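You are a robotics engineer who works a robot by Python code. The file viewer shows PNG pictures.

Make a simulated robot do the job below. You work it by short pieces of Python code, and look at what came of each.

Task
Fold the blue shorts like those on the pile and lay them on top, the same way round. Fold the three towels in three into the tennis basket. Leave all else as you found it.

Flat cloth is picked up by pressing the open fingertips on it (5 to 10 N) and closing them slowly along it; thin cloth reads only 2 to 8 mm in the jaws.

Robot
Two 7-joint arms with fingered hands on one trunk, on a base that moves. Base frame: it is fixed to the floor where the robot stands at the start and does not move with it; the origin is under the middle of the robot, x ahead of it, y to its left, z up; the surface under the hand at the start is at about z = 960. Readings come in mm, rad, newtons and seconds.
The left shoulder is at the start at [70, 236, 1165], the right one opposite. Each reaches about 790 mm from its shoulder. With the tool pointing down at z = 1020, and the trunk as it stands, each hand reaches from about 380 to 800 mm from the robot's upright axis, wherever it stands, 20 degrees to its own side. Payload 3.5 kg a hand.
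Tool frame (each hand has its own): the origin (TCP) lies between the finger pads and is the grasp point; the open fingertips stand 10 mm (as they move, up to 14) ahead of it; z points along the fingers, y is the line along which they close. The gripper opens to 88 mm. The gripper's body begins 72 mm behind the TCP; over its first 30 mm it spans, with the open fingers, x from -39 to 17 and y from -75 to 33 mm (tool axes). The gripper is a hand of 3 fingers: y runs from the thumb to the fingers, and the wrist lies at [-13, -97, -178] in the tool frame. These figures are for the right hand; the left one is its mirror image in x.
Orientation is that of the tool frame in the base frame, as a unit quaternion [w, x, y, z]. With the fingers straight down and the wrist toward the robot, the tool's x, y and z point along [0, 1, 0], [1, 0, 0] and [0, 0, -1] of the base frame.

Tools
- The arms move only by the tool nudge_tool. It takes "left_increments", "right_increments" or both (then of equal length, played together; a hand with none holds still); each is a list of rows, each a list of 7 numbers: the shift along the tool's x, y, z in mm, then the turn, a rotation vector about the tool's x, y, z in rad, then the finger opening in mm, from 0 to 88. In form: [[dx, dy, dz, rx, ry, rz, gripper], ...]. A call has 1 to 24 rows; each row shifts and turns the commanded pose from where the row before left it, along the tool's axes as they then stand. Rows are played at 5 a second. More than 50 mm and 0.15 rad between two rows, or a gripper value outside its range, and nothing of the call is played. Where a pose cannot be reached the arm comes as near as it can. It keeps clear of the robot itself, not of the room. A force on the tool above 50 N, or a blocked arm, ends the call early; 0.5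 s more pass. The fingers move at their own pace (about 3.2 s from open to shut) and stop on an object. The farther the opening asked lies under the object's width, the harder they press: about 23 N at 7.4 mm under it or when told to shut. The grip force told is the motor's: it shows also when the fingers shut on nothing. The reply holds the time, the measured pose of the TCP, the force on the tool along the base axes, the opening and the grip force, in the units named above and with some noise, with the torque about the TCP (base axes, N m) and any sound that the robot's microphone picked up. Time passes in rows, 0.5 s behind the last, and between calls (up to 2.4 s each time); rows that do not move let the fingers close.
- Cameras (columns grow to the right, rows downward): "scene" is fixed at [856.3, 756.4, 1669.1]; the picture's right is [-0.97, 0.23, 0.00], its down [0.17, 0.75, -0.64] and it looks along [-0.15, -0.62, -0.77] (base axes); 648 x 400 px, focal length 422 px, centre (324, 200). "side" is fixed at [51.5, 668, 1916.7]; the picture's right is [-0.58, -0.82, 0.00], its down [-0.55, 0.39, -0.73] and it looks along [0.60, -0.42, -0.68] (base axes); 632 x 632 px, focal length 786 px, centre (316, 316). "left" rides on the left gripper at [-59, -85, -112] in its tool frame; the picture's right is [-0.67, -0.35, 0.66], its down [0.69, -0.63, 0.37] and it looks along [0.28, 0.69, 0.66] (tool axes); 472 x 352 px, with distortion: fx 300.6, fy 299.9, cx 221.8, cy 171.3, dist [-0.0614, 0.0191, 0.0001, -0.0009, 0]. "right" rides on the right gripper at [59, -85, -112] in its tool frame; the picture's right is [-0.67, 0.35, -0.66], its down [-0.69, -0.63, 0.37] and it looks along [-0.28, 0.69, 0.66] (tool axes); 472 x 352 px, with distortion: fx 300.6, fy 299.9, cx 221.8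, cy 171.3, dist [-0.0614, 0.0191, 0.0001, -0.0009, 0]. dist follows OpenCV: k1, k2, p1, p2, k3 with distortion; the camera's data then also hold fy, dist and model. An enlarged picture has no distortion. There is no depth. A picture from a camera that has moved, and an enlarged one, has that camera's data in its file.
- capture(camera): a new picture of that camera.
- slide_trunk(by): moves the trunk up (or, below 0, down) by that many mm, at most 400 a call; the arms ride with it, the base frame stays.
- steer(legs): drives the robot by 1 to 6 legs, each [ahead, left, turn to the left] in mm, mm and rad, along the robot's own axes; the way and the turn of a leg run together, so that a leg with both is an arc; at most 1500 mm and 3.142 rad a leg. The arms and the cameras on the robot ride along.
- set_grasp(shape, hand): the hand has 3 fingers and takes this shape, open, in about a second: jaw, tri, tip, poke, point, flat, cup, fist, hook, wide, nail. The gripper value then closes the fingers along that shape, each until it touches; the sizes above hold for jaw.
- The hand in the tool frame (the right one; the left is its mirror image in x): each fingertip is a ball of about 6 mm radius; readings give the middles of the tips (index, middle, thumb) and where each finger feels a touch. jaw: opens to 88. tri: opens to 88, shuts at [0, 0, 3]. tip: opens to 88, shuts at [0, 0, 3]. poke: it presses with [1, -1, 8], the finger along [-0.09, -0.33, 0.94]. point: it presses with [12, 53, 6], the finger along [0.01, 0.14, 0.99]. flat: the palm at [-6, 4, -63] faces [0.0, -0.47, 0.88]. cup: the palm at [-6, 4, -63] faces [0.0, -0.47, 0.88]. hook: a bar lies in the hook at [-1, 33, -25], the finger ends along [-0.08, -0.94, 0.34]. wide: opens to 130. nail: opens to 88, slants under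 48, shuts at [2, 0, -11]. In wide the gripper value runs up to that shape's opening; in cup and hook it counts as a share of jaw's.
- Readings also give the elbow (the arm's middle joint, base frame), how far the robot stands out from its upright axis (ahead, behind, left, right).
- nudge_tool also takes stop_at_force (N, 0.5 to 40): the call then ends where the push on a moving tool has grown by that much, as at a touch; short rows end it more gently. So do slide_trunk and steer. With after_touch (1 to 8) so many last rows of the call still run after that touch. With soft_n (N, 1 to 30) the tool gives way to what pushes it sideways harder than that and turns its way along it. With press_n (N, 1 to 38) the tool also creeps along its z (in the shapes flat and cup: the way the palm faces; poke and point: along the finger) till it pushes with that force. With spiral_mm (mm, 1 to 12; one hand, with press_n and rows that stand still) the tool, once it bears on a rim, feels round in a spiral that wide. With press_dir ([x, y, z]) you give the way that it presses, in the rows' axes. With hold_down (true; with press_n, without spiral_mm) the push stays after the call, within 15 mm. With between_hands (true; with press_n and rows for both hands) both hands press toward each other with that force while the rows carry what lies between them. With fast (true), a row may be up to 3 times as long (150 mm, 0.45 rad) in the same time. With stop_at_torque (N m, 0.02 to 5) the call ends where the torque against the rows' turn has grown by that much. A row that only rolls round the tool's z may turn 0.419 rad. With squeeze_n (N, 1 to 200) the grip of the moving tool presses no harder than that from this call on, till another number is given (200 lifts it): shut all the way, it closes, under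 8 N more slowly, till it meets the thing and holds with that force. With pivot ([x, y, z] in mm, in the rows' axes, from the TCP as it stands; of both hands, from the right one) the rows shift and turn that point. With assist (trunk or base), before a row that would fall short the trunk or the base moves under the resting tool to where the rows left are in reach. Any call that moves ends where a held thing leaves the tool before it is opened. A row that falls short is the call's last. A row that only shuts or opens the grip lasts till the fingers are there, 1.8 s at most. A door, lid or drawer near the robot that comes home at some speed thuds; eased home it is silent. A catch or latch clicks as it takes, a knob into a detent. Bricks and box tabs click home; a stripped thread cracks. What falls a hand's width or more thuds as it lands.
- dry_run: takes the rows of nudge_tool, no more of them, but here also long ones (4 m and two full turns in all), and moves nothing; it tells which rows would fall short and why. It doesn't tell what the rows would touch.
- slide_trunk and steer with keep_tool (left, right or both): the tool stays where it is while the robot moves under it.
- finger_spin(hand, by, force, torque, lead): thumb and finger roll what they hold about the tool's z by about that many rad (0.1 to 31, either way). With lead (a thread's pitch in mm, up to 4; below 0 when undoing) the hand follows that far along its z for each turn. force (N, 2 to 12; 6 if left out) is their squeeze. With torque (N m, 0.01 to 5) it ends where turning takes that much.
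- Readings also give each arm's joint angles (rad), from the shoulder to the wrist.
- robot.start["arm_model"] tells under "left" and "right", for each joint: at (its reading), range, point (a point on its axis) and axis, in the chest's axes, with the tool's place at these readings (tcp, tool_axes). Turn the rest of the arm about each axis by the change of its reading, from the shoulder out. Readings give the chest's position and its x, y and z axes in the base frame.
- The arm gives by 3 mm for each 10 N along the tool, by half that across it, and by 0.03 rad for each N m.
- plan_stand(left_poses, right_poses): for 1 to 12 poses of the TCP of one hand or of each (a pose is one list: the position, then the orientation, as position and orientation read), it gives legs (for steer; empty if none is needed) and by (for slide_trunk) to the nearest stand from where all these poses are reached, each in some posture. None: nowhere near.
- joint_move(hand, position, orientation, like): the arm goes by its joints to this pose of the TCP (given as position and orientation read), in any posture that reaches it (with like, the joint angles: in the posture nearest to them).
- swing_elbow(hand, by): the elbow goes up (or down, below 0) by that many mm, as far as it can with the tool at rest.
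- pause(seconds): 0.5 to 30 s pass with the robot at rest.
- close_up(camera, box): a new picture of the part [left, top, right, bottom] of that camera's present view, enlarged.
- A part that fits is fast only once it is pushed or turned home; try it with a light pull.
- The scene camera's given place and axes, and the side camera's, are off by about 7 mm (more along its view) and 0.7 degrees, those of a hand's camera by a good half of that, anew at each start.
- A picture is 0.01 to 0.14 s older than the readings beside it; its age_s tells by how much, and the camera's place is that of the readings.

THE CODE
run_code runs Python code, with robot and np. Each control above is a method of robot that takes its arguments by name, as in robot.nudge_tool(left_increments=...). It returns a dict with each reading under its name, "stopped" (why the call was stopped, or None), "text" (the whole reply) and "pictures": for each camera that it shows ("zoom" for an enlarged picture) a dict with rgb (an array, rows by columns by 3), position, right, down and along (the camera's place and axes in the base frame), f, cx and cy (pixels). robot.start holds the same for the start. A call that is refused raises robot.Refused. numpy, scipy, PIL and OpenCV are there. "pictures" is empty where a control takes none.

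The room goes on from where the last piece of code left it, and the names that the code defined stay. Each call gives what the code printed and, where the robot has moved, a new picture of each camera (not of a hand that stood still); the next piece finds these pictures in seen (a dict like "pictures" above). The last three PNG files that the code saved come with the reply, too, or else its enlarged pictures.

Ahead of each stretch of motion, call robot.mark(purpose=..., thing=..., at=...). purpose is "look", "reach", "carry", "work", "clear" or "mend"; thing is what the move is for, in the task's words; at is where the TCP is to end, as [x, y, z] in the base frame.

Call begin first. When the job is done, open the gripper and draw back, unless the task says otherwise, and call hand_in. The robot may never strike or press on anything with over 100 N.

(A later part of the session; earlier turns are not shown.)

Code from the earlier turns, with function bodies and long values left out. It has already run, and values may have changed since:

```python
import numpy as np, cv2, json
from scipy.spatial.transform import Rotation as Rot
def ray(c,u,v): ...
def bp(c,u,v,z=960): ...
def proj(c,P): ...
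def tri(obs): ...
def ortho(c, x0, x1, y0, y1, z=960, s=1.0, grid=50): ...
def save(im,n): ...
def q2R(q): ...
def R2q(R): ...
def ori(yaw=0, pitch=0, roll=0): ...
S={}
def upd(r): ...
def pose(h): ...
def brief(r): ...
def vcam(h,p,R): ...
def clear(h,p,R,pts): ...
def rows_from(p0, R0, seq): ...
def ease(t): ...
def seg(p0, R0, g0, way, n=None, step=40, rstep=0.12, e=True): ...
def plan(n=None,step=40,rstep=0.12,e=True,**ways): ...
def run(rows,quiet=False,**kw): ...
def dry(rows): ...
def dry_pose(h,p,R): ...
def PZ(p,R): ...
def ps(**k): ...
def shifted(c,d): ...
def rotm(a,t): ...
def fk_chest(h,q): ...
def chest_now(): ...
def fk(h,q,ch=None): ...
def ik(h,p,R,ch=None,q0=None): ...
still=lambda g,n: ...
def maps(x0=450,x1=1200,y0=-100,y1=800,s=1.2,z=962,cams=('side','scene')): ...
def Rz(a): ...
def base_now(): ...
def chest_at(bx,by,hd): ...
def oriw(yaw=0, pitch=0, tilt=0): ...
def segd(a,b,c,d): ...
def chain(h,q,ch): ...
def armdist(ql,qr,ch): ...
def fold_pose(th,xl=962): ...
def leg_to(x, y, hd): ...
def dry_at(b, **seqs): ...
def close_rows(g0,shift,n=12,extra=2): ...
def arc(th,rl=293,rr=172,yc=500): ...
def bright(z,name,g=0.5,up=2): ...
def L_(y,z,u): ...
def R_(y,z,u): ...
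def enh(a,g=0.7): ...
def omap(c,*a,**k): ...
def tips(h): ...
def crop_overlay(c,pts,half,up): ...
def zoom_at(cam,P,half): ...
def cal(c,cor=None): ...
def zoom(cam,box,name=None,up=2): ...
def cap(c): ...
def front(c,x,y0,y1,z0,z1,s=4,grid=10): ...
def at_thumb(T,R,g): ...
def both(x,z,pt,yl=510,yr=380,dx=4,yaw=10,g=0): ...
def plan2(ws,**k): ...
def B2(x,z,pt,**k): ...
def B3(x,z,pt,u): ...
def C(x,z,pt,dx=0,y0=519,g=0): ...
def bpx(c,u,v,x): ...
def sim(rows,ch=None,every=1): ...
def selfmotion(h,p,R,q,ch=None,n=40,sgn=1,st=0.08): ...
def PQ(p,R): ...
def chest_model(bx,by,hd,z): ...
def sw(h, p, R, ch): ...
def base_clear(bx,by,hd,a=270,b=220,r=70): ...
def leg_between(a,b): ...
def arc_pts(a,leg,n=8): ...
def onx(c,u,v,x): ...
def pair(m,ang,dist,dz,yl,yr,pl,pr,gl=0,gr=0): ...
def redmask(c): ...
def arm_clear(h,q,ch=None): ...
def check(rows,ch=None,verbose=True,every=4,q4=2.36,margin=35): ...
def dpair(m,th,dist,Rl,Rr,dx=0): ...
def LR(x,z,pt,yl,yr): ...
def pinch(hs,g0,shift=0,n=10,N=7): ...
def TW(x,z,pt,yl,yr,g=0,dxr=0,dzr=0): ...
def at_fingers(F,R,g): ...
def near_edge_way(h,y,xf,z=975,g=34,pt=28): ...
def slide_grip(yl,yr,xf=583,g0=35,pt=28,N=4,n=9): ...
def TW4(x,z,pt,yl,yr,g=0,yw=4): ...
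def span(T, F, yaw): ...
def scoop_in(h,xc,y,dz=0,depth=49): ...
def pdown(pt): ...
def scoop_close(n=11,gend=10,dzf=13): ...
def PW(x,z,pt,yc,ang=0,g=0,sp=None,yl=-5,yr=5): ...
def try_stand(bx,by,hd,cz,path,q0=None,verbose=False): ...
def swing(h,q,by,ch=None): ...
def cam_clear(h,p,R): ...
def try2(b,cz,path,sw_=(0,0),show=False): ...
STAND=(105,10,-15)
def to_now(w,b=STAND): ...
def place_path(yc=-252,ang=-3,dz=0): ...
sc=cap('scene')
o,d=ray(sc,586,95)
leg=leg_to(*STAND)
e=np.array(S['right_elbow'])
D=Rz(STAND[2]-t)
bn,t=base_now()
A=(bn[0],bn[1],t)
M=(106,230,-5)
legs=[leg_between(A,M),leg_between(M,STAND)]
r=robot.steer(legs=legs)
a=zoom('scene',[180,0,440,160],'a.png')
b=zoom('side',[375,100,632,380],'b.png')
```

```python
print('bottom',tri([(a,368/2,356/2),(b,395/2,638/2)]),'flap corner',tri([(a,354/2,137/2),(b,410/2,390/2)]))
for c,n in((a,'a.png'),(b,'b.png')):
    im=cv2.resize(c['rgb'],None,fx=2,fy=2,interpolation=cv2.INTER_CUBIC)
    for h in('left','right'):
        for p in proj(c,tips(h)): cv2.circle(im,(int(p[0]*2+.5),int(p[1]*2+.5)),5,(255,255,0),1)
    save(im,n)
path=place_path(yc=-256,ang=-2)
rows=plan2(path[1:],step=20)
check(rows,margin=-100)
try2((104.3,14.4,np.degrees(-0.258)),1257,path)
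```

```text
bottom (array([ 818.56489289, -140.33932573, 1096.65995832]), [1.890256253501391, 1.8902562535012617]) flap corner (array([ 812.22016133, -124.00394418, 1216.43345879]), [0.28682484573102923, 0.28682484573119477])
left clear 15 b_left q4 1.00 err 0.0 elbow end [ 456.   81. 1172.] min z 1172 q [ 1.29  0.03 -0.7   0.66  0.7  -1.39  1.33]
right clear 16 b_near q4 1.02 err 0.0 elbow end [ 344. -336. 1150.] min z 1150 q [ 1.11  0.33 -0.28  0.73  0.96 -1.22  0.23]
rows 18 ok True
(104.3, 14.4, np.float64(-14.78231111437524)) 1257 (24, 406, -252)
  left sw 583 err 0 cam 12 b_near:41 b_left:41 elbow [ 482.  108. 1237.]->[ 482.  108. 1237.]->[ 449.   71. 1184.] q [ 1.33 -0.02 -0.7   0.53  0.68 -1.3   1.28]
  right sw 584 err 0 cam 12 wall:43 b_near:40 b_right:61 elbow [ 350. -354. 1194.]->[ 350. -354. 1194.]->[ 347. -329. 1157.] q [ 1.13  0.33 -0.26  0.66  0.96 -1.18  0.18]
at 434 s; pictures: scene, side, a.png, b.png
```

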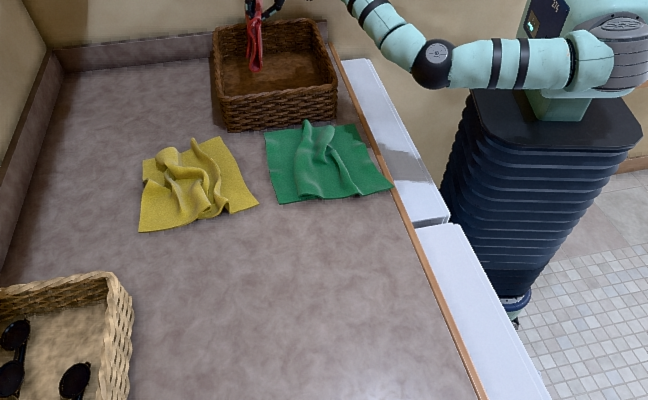

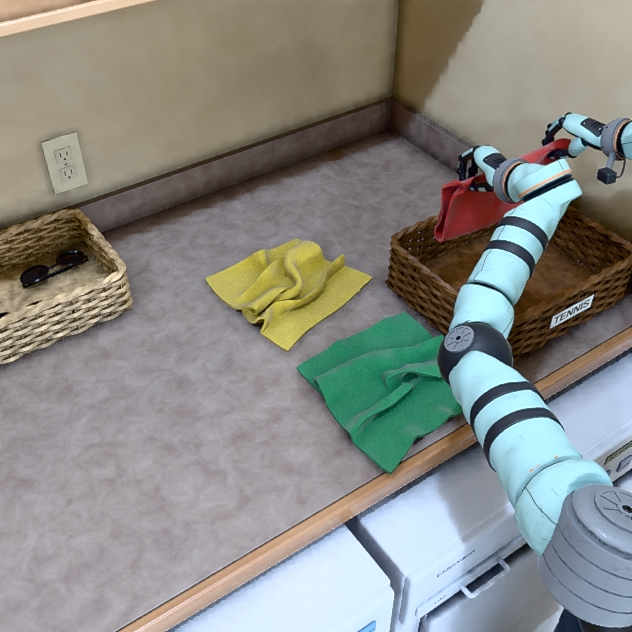

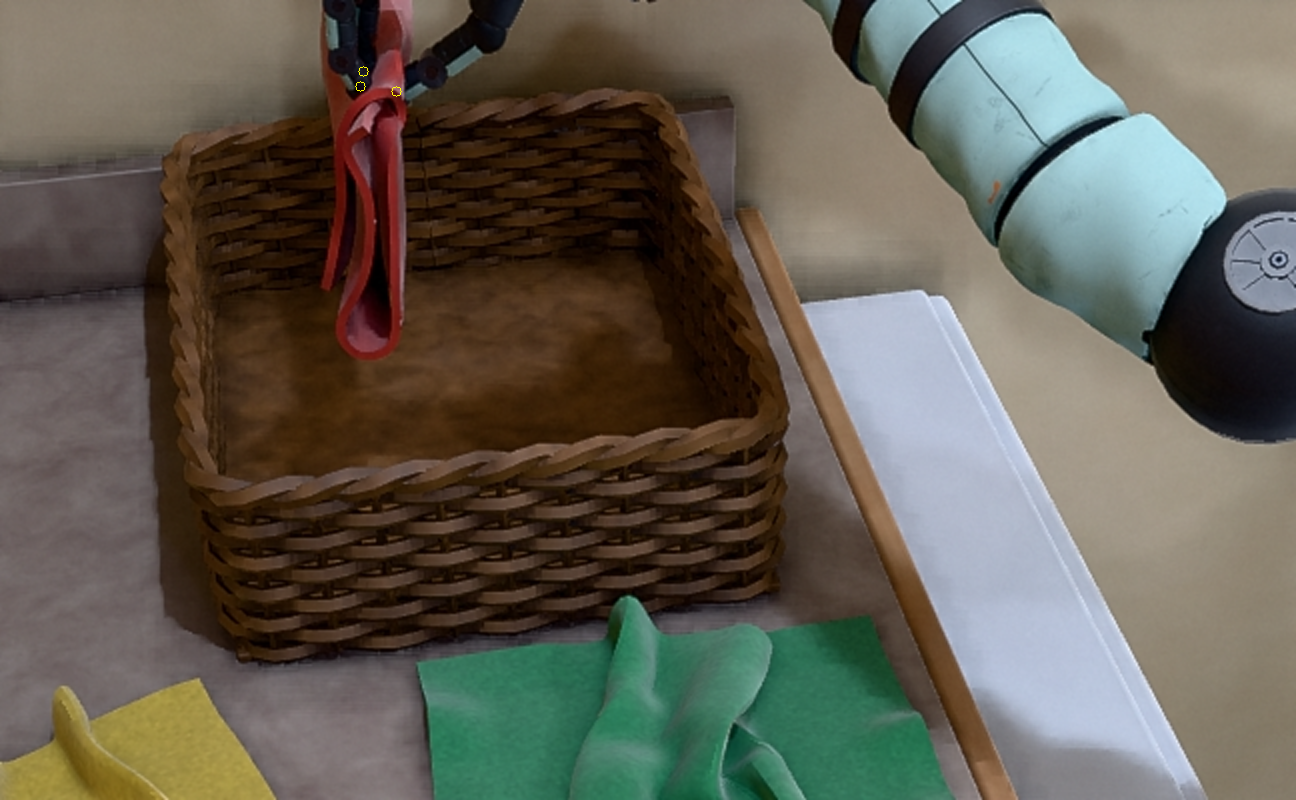

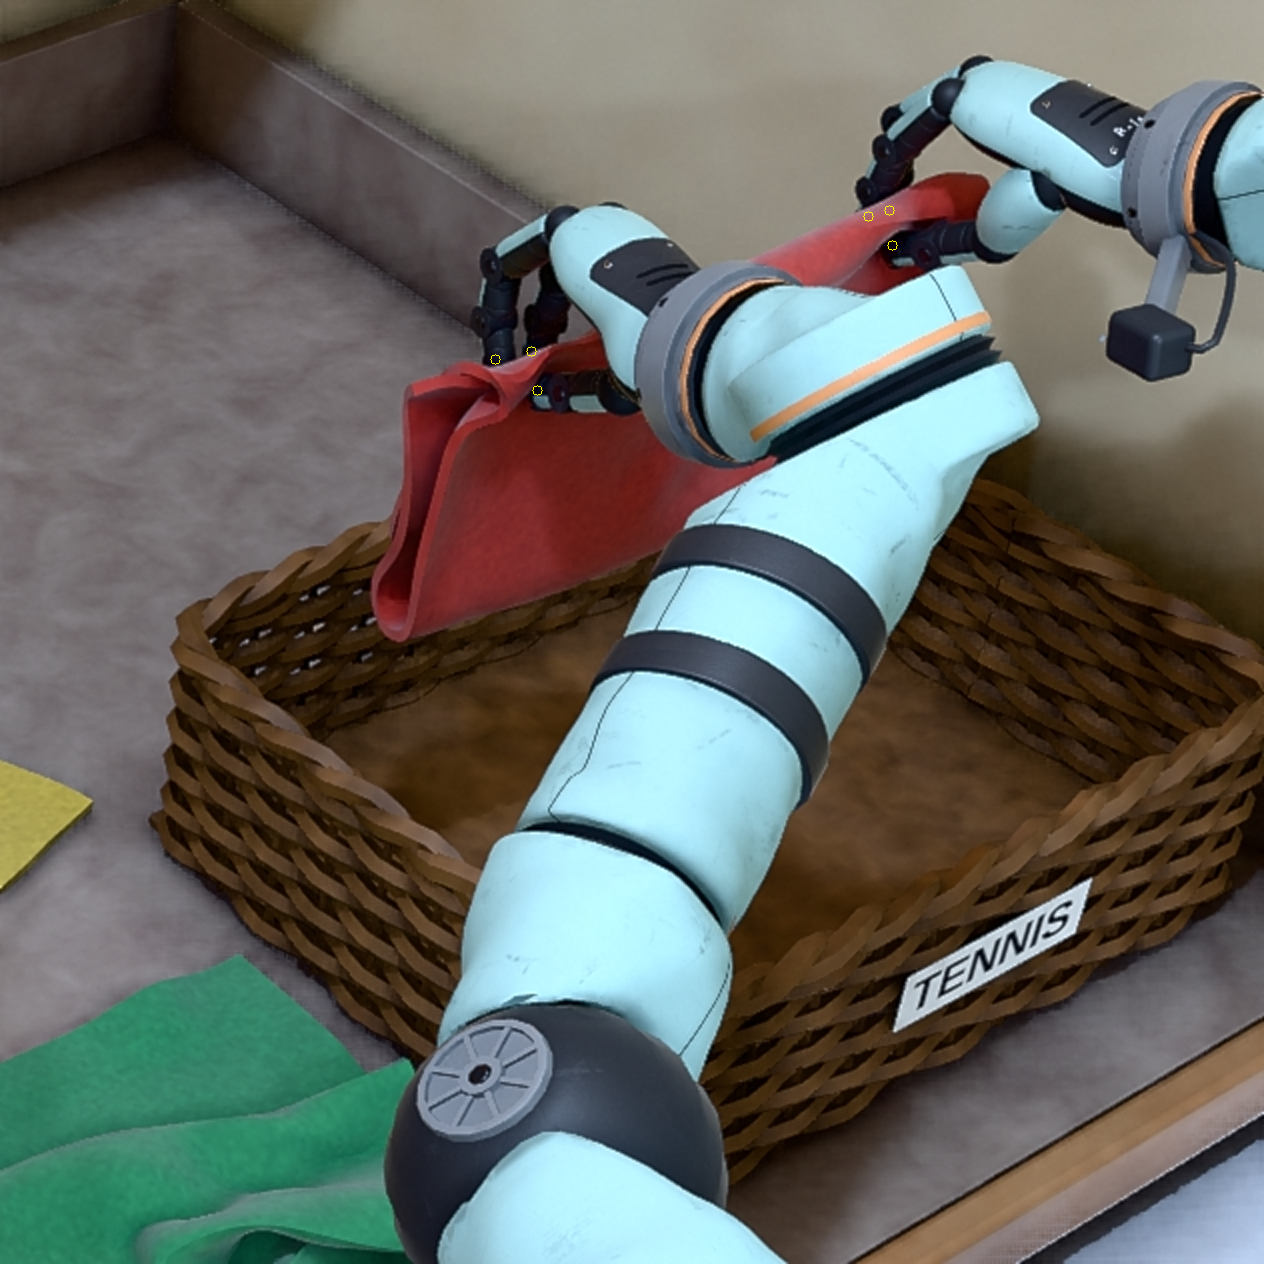

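```python
path=place_path(yc=-257,ang=-2.5)
rows=plan2(path[1:5],step=20)
if check(rows,margin=5):
    robot.mark(purpose='carry',thing='red towel',at=[742,-257,988])
    run(rows)
    a=zoom('scene',[180,0,440,160],'a.png'); b=zoom('side',[375,100,632,380],'b.png'); c=cap('right'); d=cap('left'); save(np.hstack([enh(d['rgb']),enh(c['rgb'])]),'c.png')
```

```text
left clear 20 b_left q4 1.00 err 0.0 elbow end [ 460.   85. 1178.] min z 1178 q [ 1.31  0.06 -0.79  0.65  0.53 -1.21  1.38]
right clear 28 b_near q4 1.02 err 0.0 elbow end [ 346. -334. 1153.] min z 1153 q [ 1.12  0.33 -0.27  0.69  0.9  -0.95  0.12]
rows 15 ok True
t 438.0 stopped: None
  left [780.2, -165.9, 1012.1] y [ 0.96 -0.12  0.24] z [ 0.24 -0.04 -0.97] F [0.3, -0.1, -0.9] w 7.6 gf 23.1 elbow [460.0, 88.0, 1180.0]
  right [772.5, -343.2, 1012.7] y [0.97 0.04 0.24] z [ 0.24  0.01 -0.97] F [1.2, 0.3, 2.4] w 6.0 gf 22.6 elbow [347.0, -328.0, 1156.0]
  base [104.3, 14.6, -0.258] chest [93.9, 15.9, 1256.9] trunk [-332.0, 123.0]
   left joints allow a turn about the tool's z of : [0.873, -0.175]
   right joints allow a turn about the tool's z of : [1.047, -0.175]
   stops so far : 3
at 438 s; pictures: scene, right, left, side, a.png, b.png, c.png
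```

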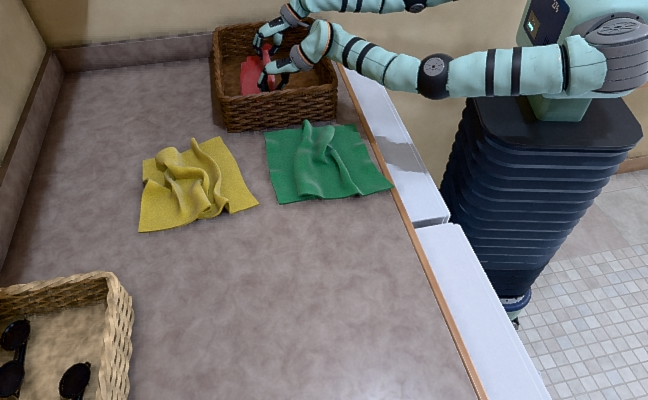

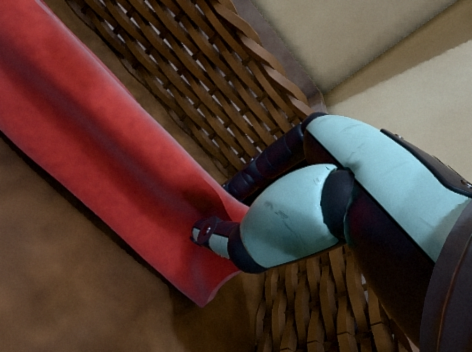

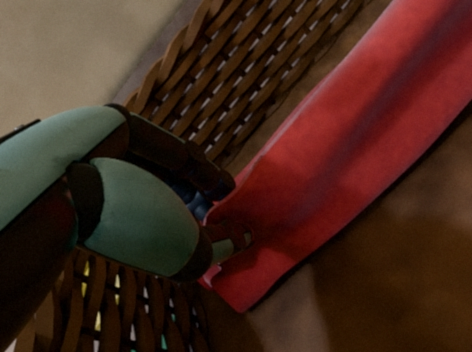

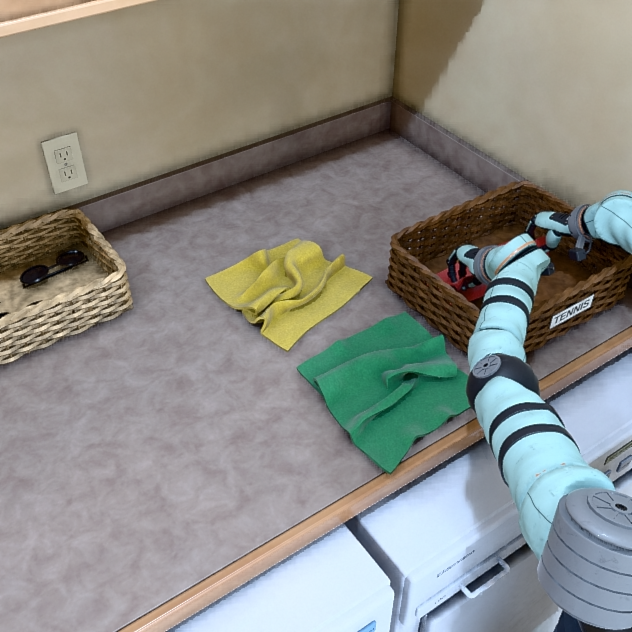

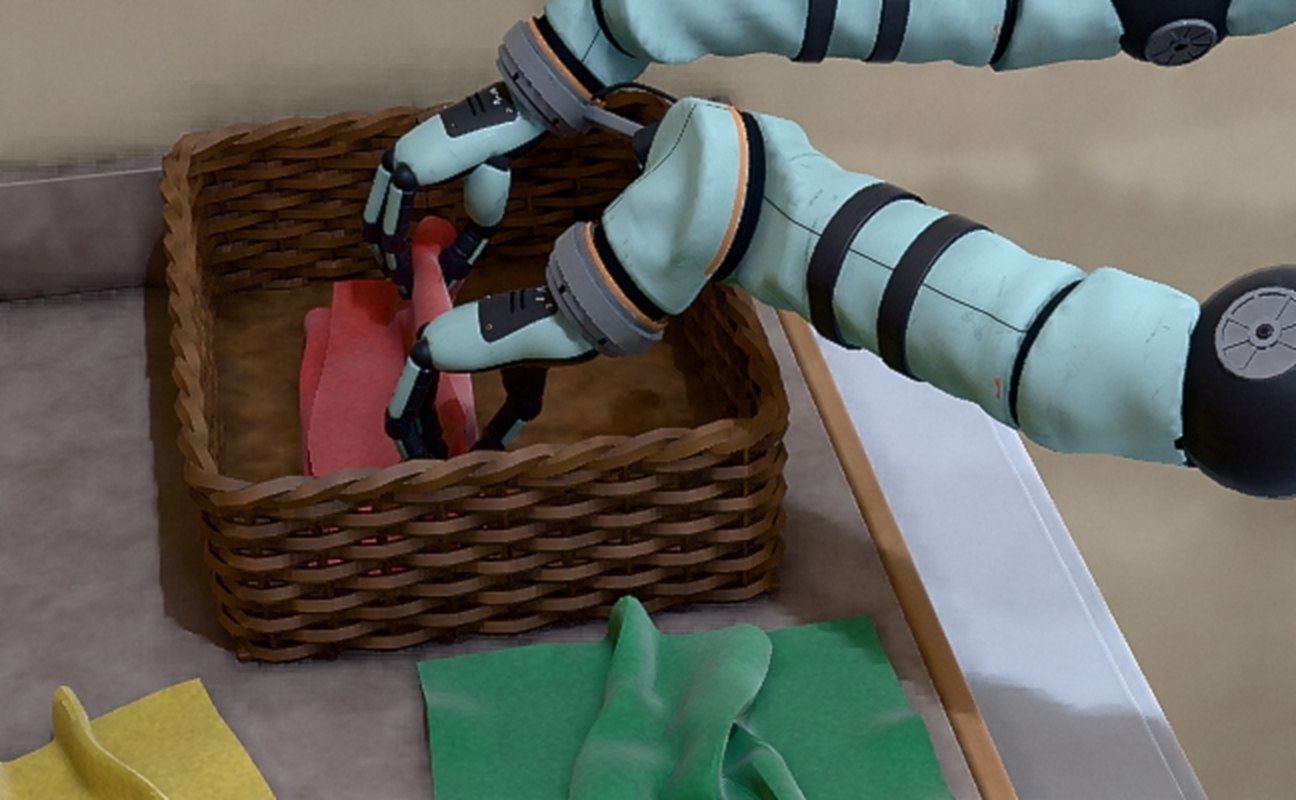

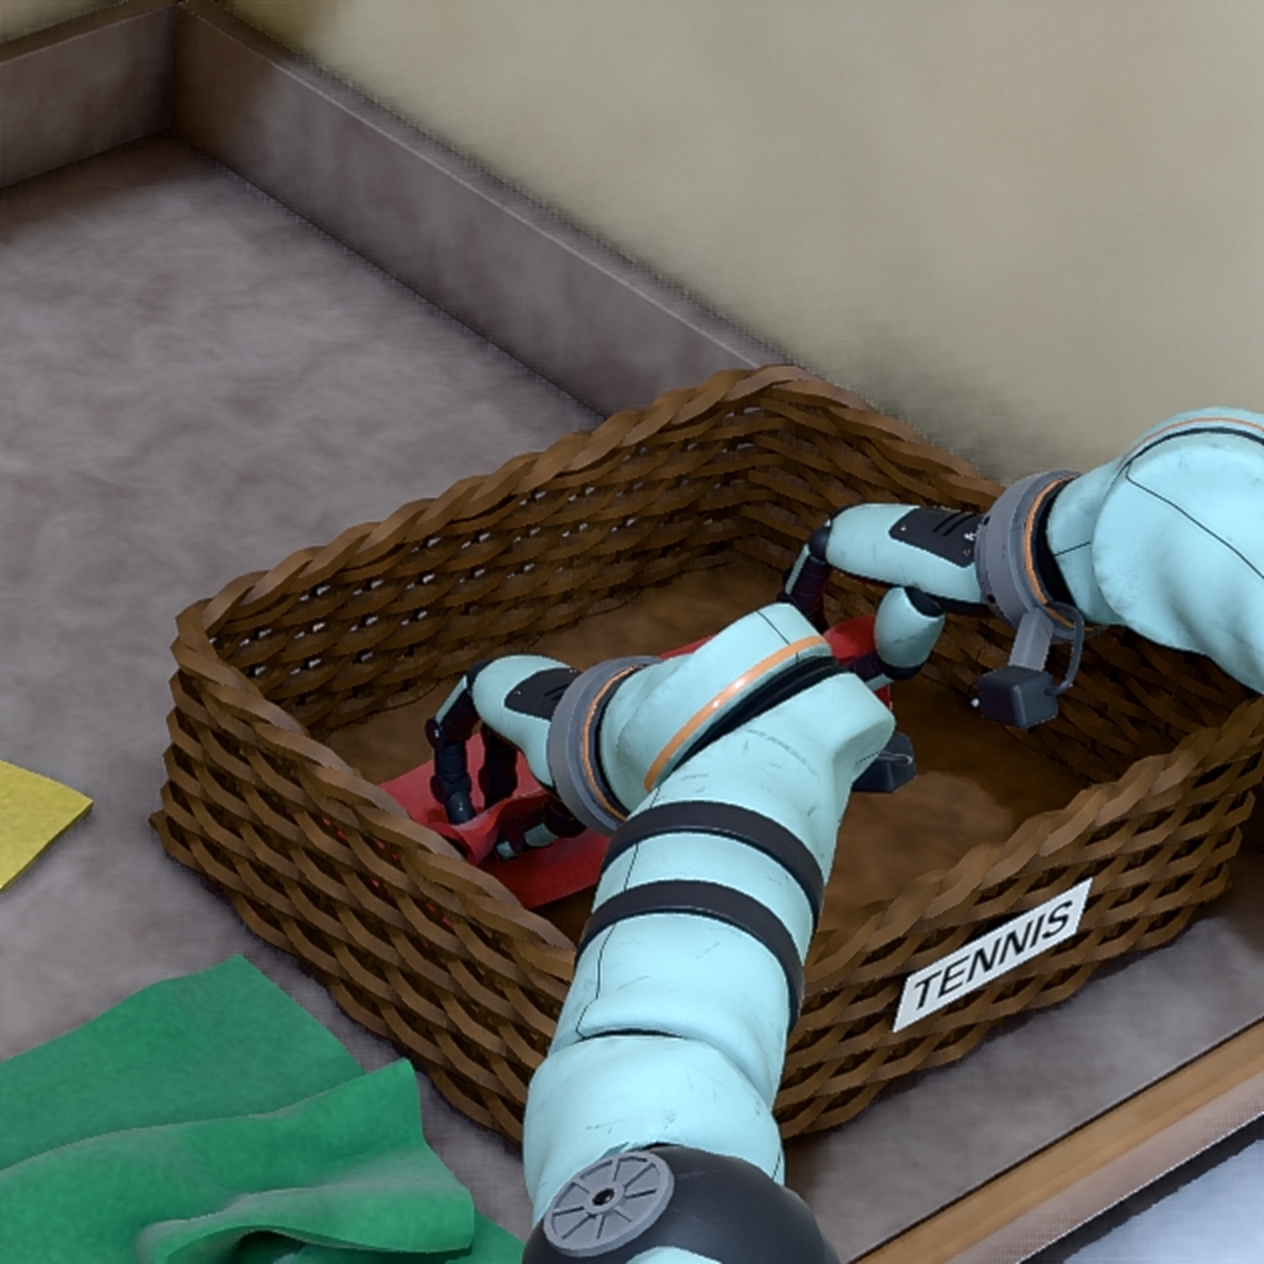

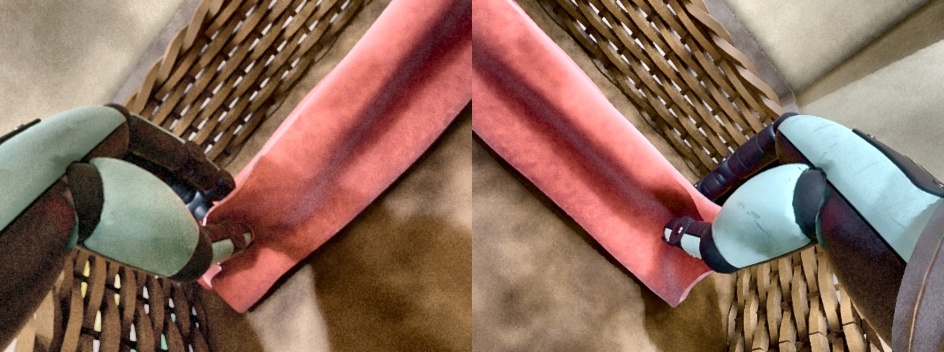

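```python
print(bp(a,300/2,400/2,978),bp(a,308/2,312/2,978),bp(a,333/2,282/2,982))
ws=[PW(752,998,6,-257,-2.5),PW(733,989,0,-257,-2.5)]
print([cam_clear(h,ws[-1][i][0],ws[-1][i][1]) for i,h in enumerate(('left','right'))])
rows=plan2(ws,step=14)
if check(rows,margin=5):
    run(rows)
    a=zoom('scene',[180,0,440,160],'a.png'); b=zoom('side',[375,100,632,380],'b.png'); c=cap('right'); d=cap('left'); save(np.hstack([enh(d['rgb']),enh(c['rgb'])]),'c.png')
```

```text
[ 854.74122178 -293.52971354  978.        ] [ 841.1840532  -381.81917829  978.        ] [ 823.35626727 -404.16151031  982.        ]
[(np.float64(15.29692721643331), 'b_near'), (np.float64(15.27016783253385), 'b_near')]
left clear 17 b_left q4 0.63 err 0.0 elbow end [ 455.   77. 1178.] min z 1178 q [ 1.31  0.01 -0.69  0.61  0.73 -1.39  1.3 ]
right clear 17 b_near q4 0.73 err 0.0 elbow end [ 345. -334. 1152.] min z 1152 q [ 1.11  0.34 -0.26  0.73  0.96 -1.27  0.25]
rows 5 ok True
t 440.0 stopped: None
  left [736.3, -169.1, 989.2] y [ 0.99 -0.13 -0.  ] z [ 0.  0. -1.] F [1.0, 0.1, 0.9] w 7.6 gf 23.2 elbow [453.0, 77.0, 1179.0]
  right [728.4, -345.3, 991.2] y [1.   0.05 0.  ] z [ 0. -0. -1.] F [0.5, -0.5, 4.5] w 6.0 gf 23.5 elbow [343.0, -332.0, 1151.9]
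  base [104.3, 14.6, -0.258] chest [93.1, 15.8, 1256.9] trunk [-332.0, 123.0]
   left joints allow a turn about the tool's z of : [0.873, -0.175]
   right joints allow a turn about the tool's z of : [1.047, -0.349]
   stops so far : 3
at 440 s; pictures: scene, right, left, side, a.png, b.png, c.png
```

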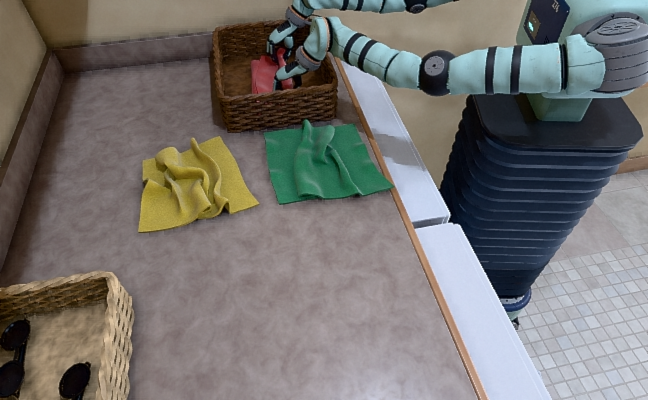

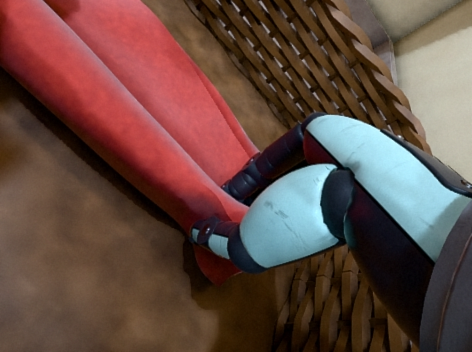

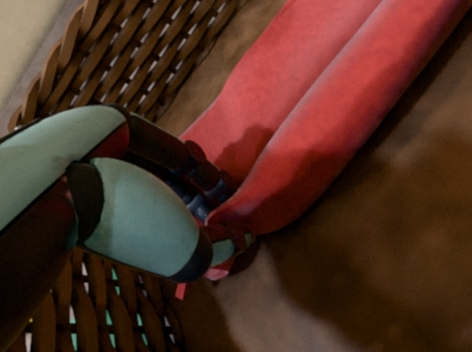

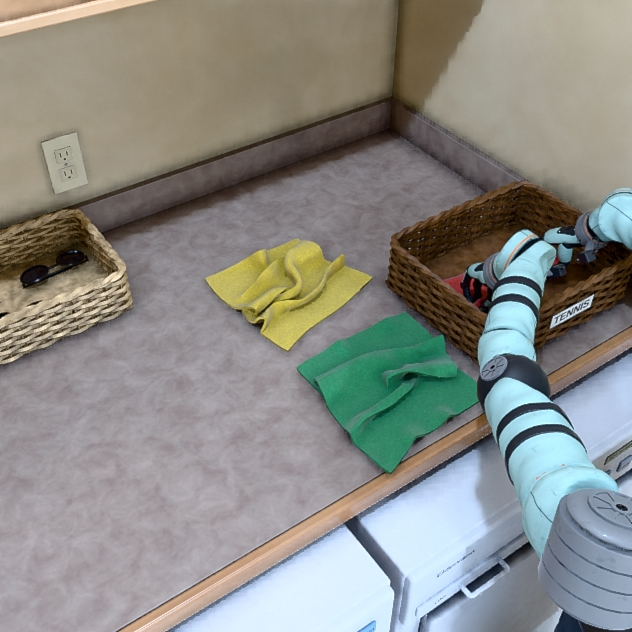

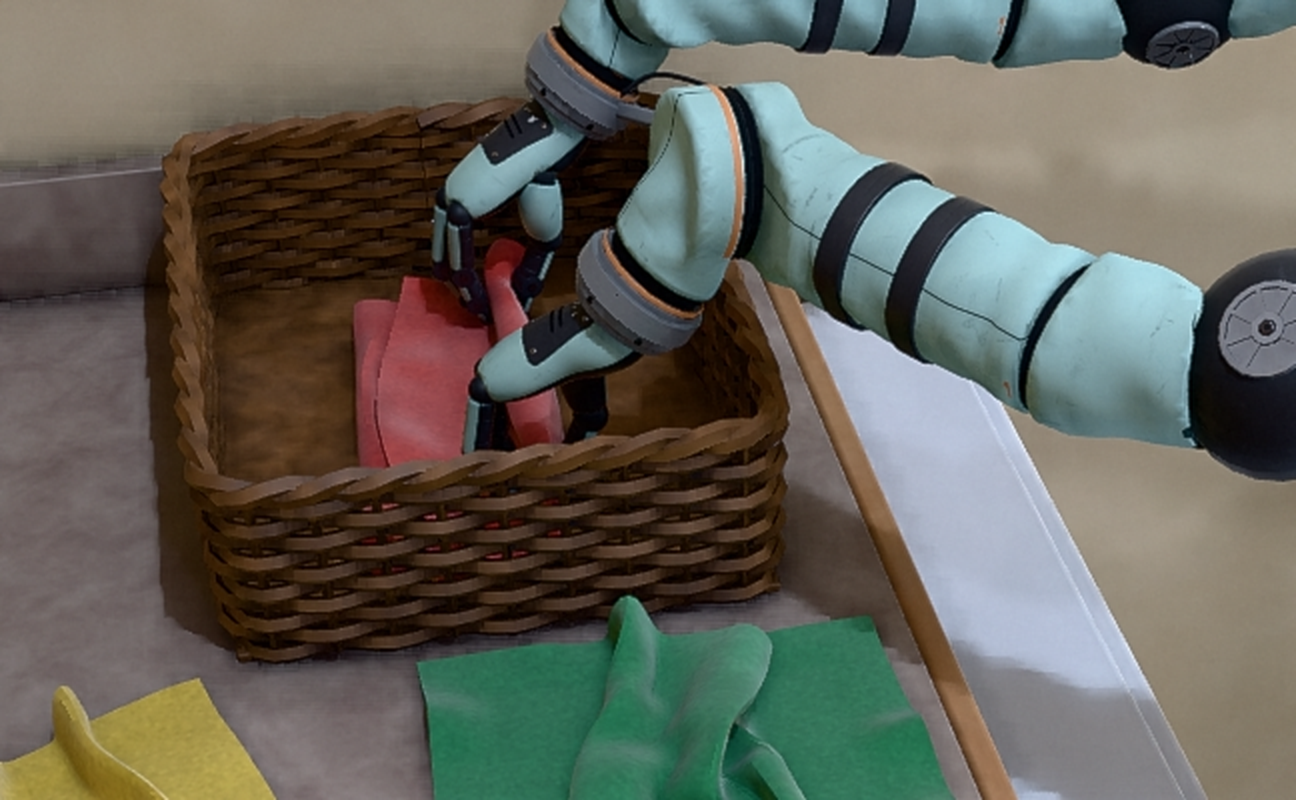

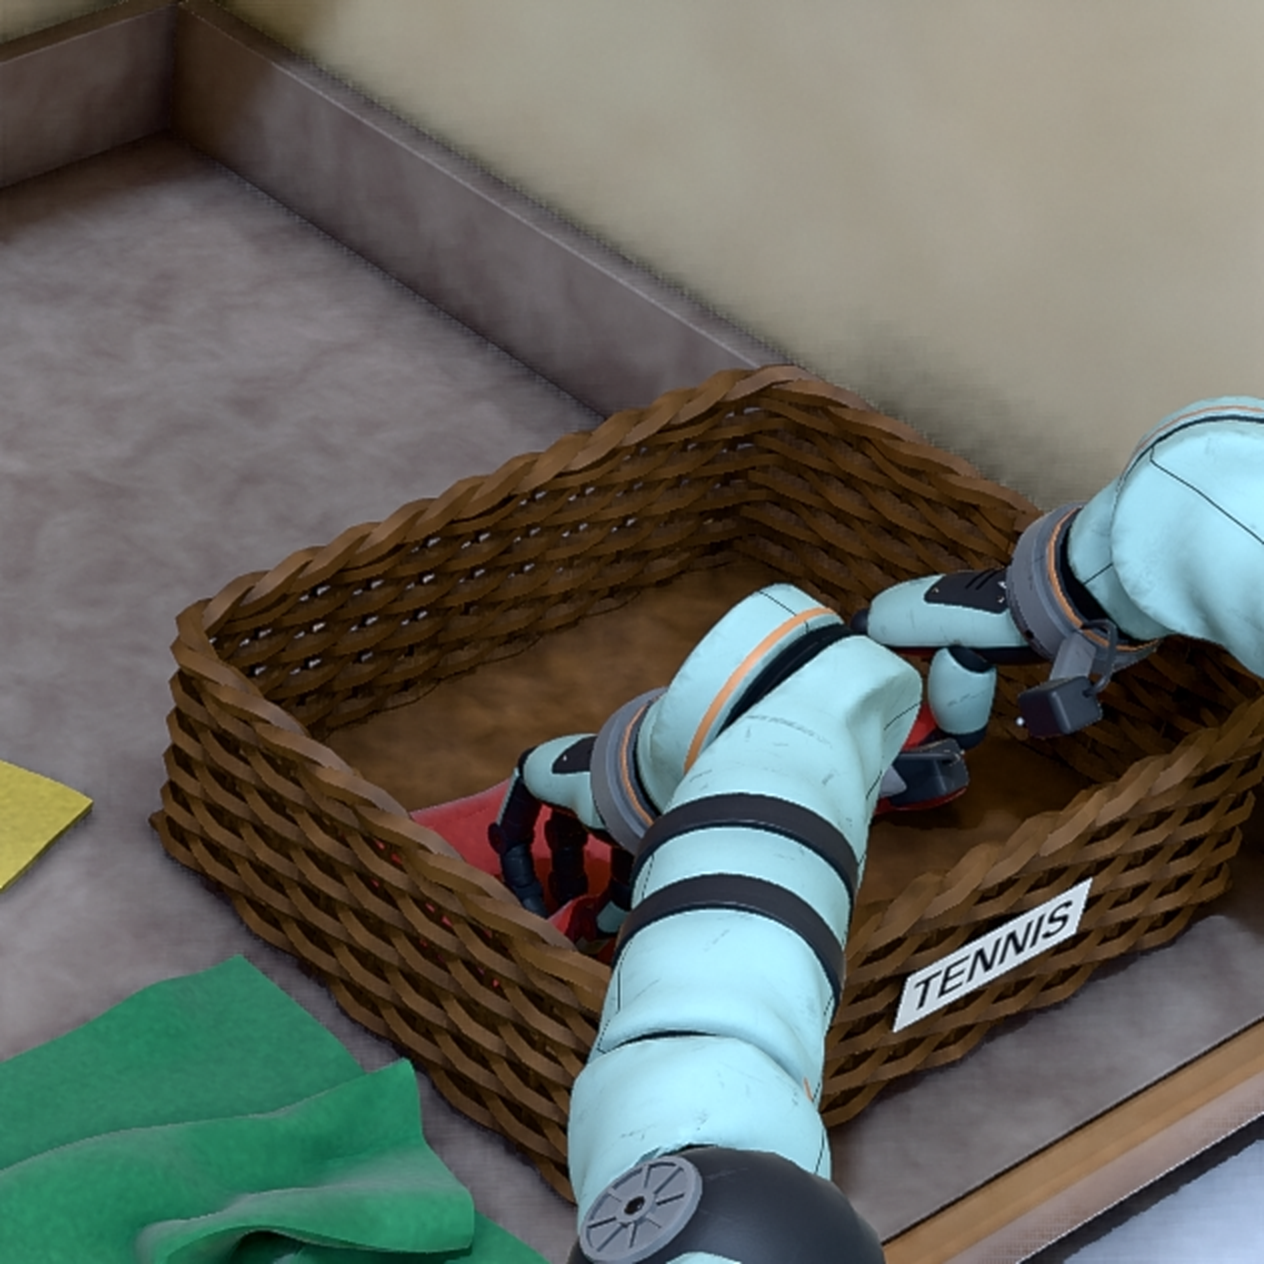

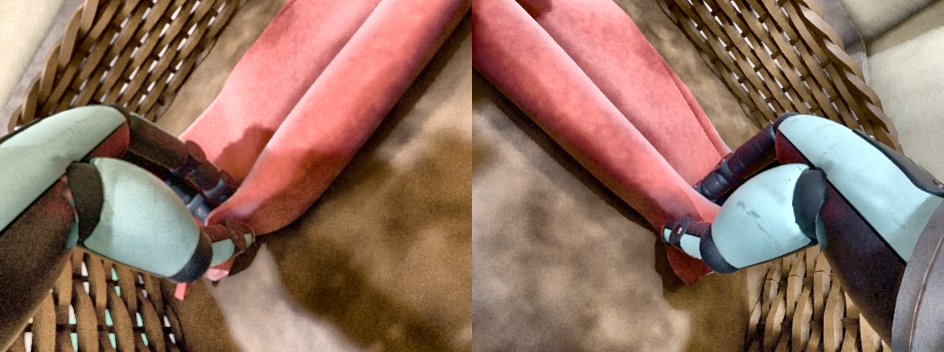

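```python
def release_back(gend=56,dx=-3,dz=3,pt0=0,pt1=-2,ang=-2.5,n=9):
    rows={}
    for h,yw in(('left',-5),('right',5)):
        p,R=pose(h); g0=S[h+'_grip_width']; F=p+R@np.array([0,g0/2+6,3])
        rows[h+'_increments']=rows_from(p,R,[at_fingers(F+np.array([dx,0,dz])*s,ori(yw+ang,pt0+(pt1-pt0)*s),g0+(gend-g0)*s) for s in np.linspace(0,1,n+1)[1:]])
    return rows
def endpose(h,rows):
    p,R=pose(h)
    for w in rows[h+'_increments']: p=p+R@np.array(w[:3]); R=R@Rot.from_rotvec(w[3:6]).as_matrix()
    return p,R
rows=release_back(); print([(endpose(h,rows)[0].round(),cam_clear(h,*endpose(h,rows))) for h in('left','right')])
if check(rows,margin=5):
    robot.mark(purpose='clear',thing='red towel',at=[705,-257,995])
    run(rows)
    a=zoom('scene',[200,0,360,120],'a.png'); c=cap('right'); d=cap('left'); save(cv2.resize(np.hstack([enh(d['rgb']),enh(c['rgb'])]),None,fx=1.7,fy=1.7,interpolation=cv2.INTER_CUBIC),'c.png')
```

```text
[(array([ 709., -166.,  993.]), (np.float64(20.281135168542505), 'b_near')), (array([ 701., -346.,  995.]), (np.float64(22.29542658966352), 'b_near'))]
left clear 9 b_near q4 0.83 err 0.0 elbow end [ 454.   93. 1156.] min z 1156 q [ 1.22  0.04 -0.65  0.83  0.76 -1.59  1.39]
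right clear 4 b_near q4 0.95 err 0.0 elbow end [ 325. -349. 1128.] min z 1128 q [ 1.01  0.37 -0.24  0.95  1.   -1.45  0.38]
rows 9 ok False
at 440 s; pictures: scene, side
```

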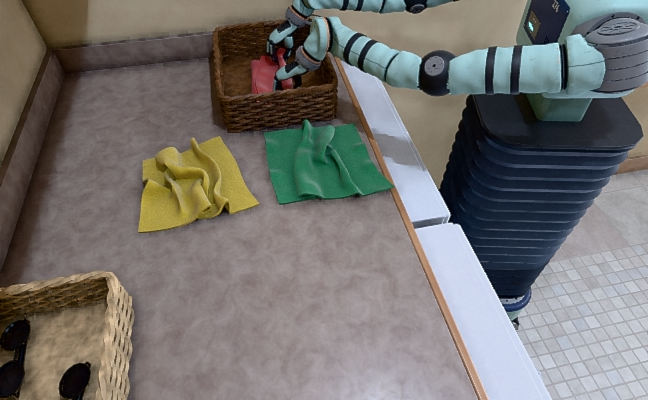

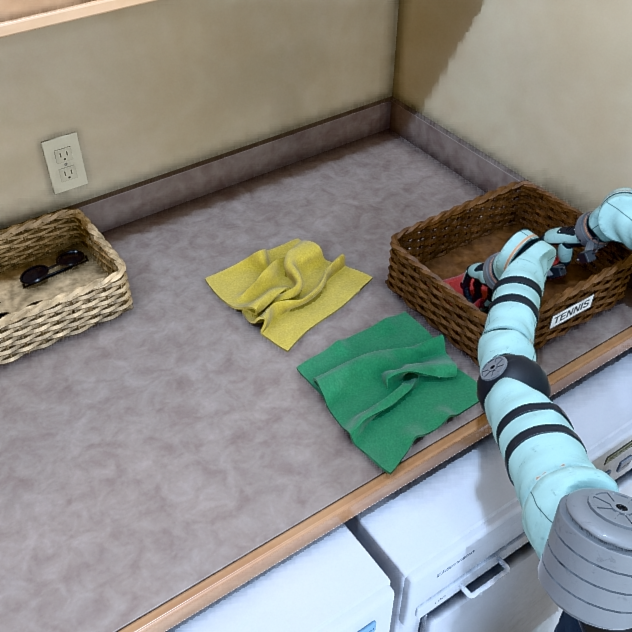

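```python
rows=release_back(gend=58,dx=2,dz=3,pt1=-5); print([(endpose(h,rows)[0].round(),cam_clear(h,*endpose(h,rows))) for h in('left','right')])
if check(rows,margin=5):
    robot.mark(purpose='clear',thing='red towel',at=[710,-257,997])
    run(rows)
    a=zoom('scene',[200,0,360,120],'a.png'); c=cap('right'); d=cap('left'); save(cv2.resize(np.hstack([enh(d['rgb']),enh(c['rgb'])]),None,fx=1.7,fy=1.7,interpolation=cv2.INTER_CUBIC),'c.png')
```

```text
[(array([ 714., -166.,  995.]), (np.float64(26.219229364018474), 'b_near')), (array([ 705., -346.,  997.]), (np.float64(28.233520785139717), 'b_near'))]
left clear 19 b_left q4 0.72 err 0.0 elbow end [ 454.   83. 1171.] min z 1171 q [ 1.28  0.02 -0.62  0.72  0.8  -1.57  1.34]
right clear 13 b_near q4 0.84 err 0.0 elbow end [ 338. -341. 1145.] min z 1145 q [ 1.08  0.35 -0.24  0.84  1.01 -1.47  0.36]
rows 9 ok True
t 442.3 stopped: None
  left [712.3, -165.9, 995.4] y [ 0.99 -0.12 -0.08] z [-0.08  0.01 -1.  ] F [-0.5, -0.3, -1.1] w 58.0 gf 0.1 elbow [454.0, 87.0, 1168.0]
  right [704.7, -346.7, 996.7] y [ 1.    0.05 -0.08] z [-0.08  0.   -1.  ] F [1.1, -0.9, 0.8] w 57.5 gf 0.1 elbow [337.0, -340.0, 1145.0]
  base [104.3, 14.6, -0.258] chest [93.4, 15.5, 1256.9] trunk [-332.0, 123.0]
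   left joints allow a turn about the tool's z of : [1.047, -0.349]
   right joints allow a turn about the tool's z of : [1.047, -0.349]
   stops so far : 3
at 442 s; pictures: scene, right, left, side, a.png, c.png
```

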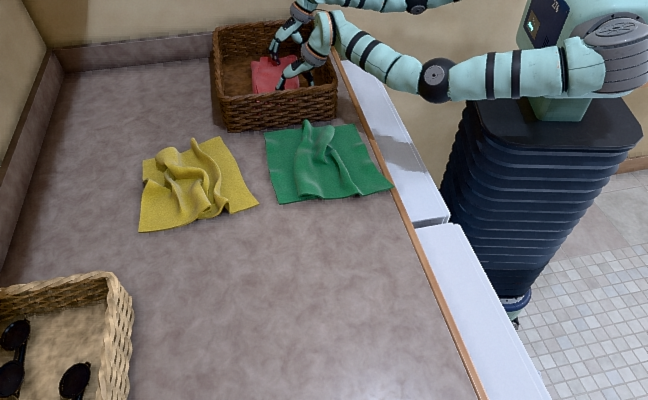

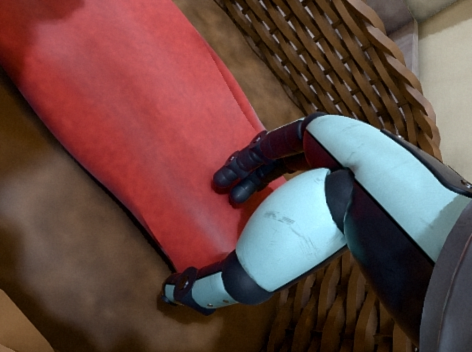

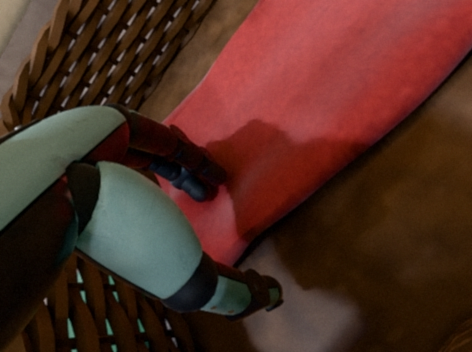

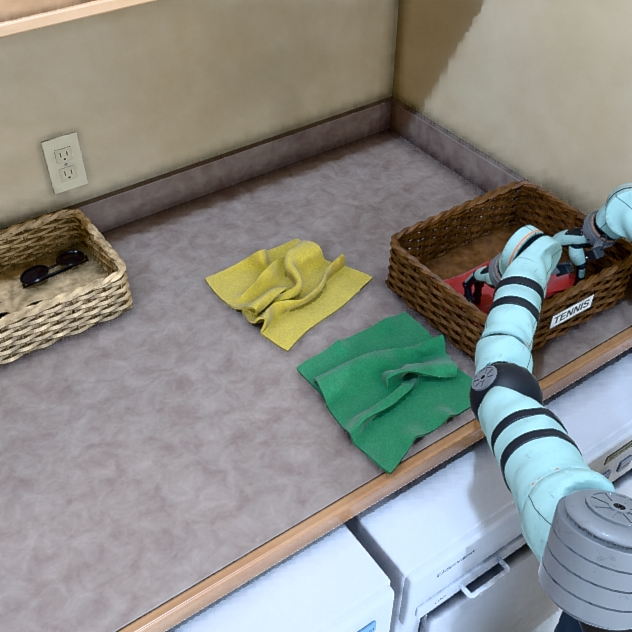

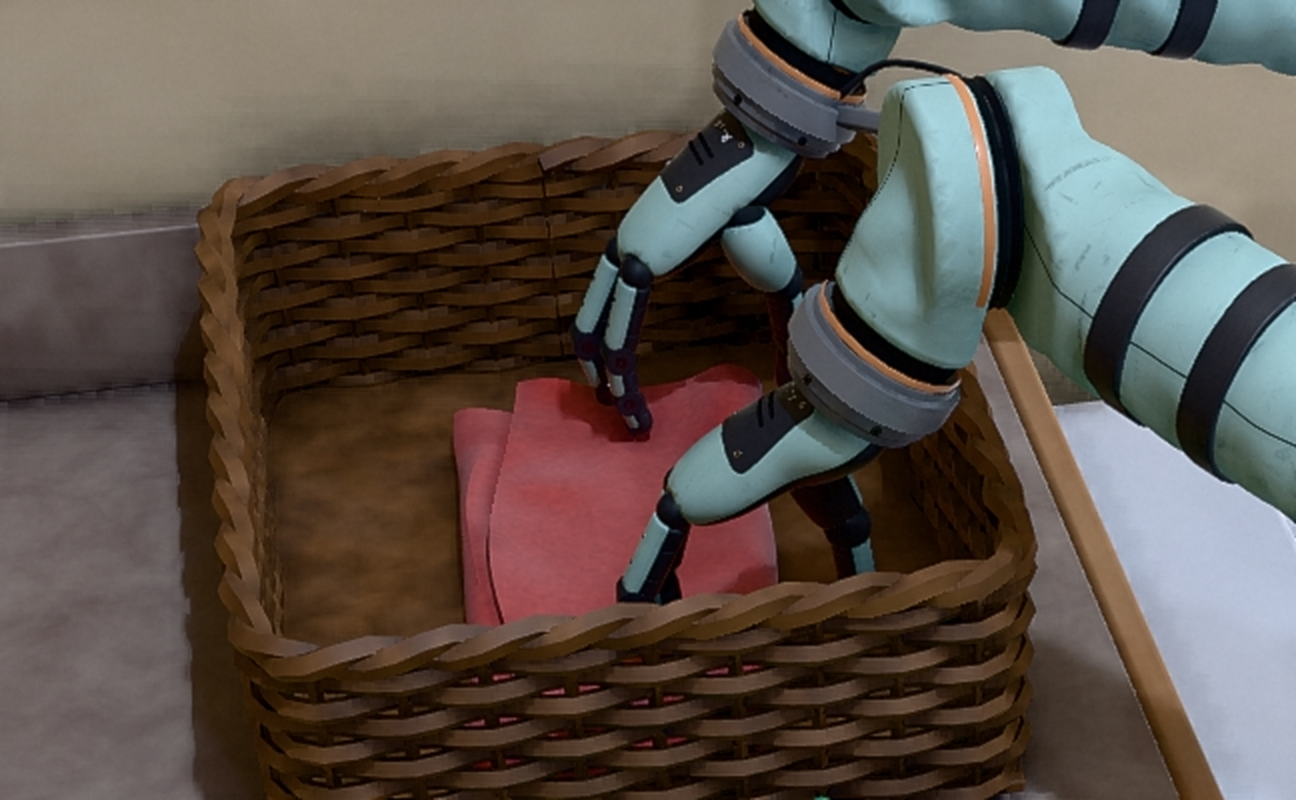

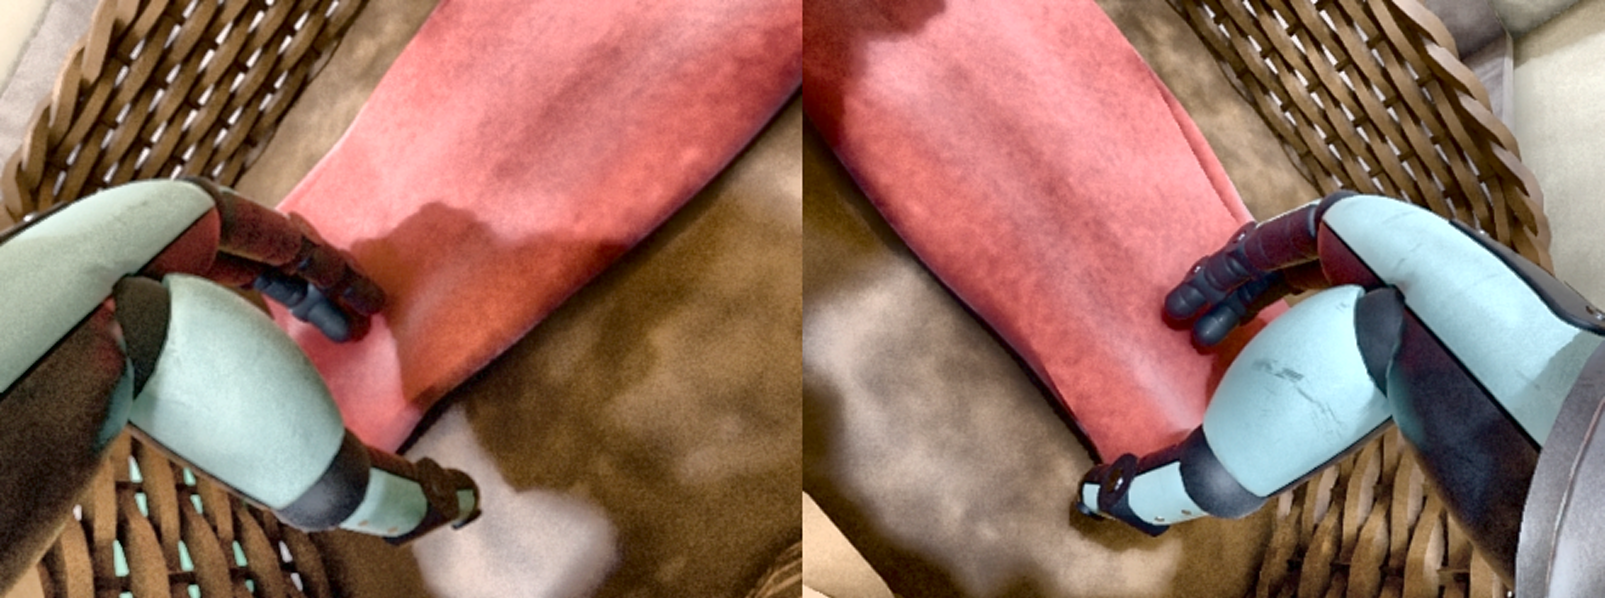

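```python
zg=zoom('scene',[250,105,410,215],'a.png'); zy=zoom('scene',[125,125,285,240],'b.png')
m1=omap(zg,520,880,-130,230,z=963,s=2.5,grid=20); m2=omap(zy,820,1180,-130,230,z=963,s=2.5,grid=20)
save(np.hstack([m1,m2]),'c.png')
```

```text
at 442 s; pictures: a.png, b.png, c.png
```

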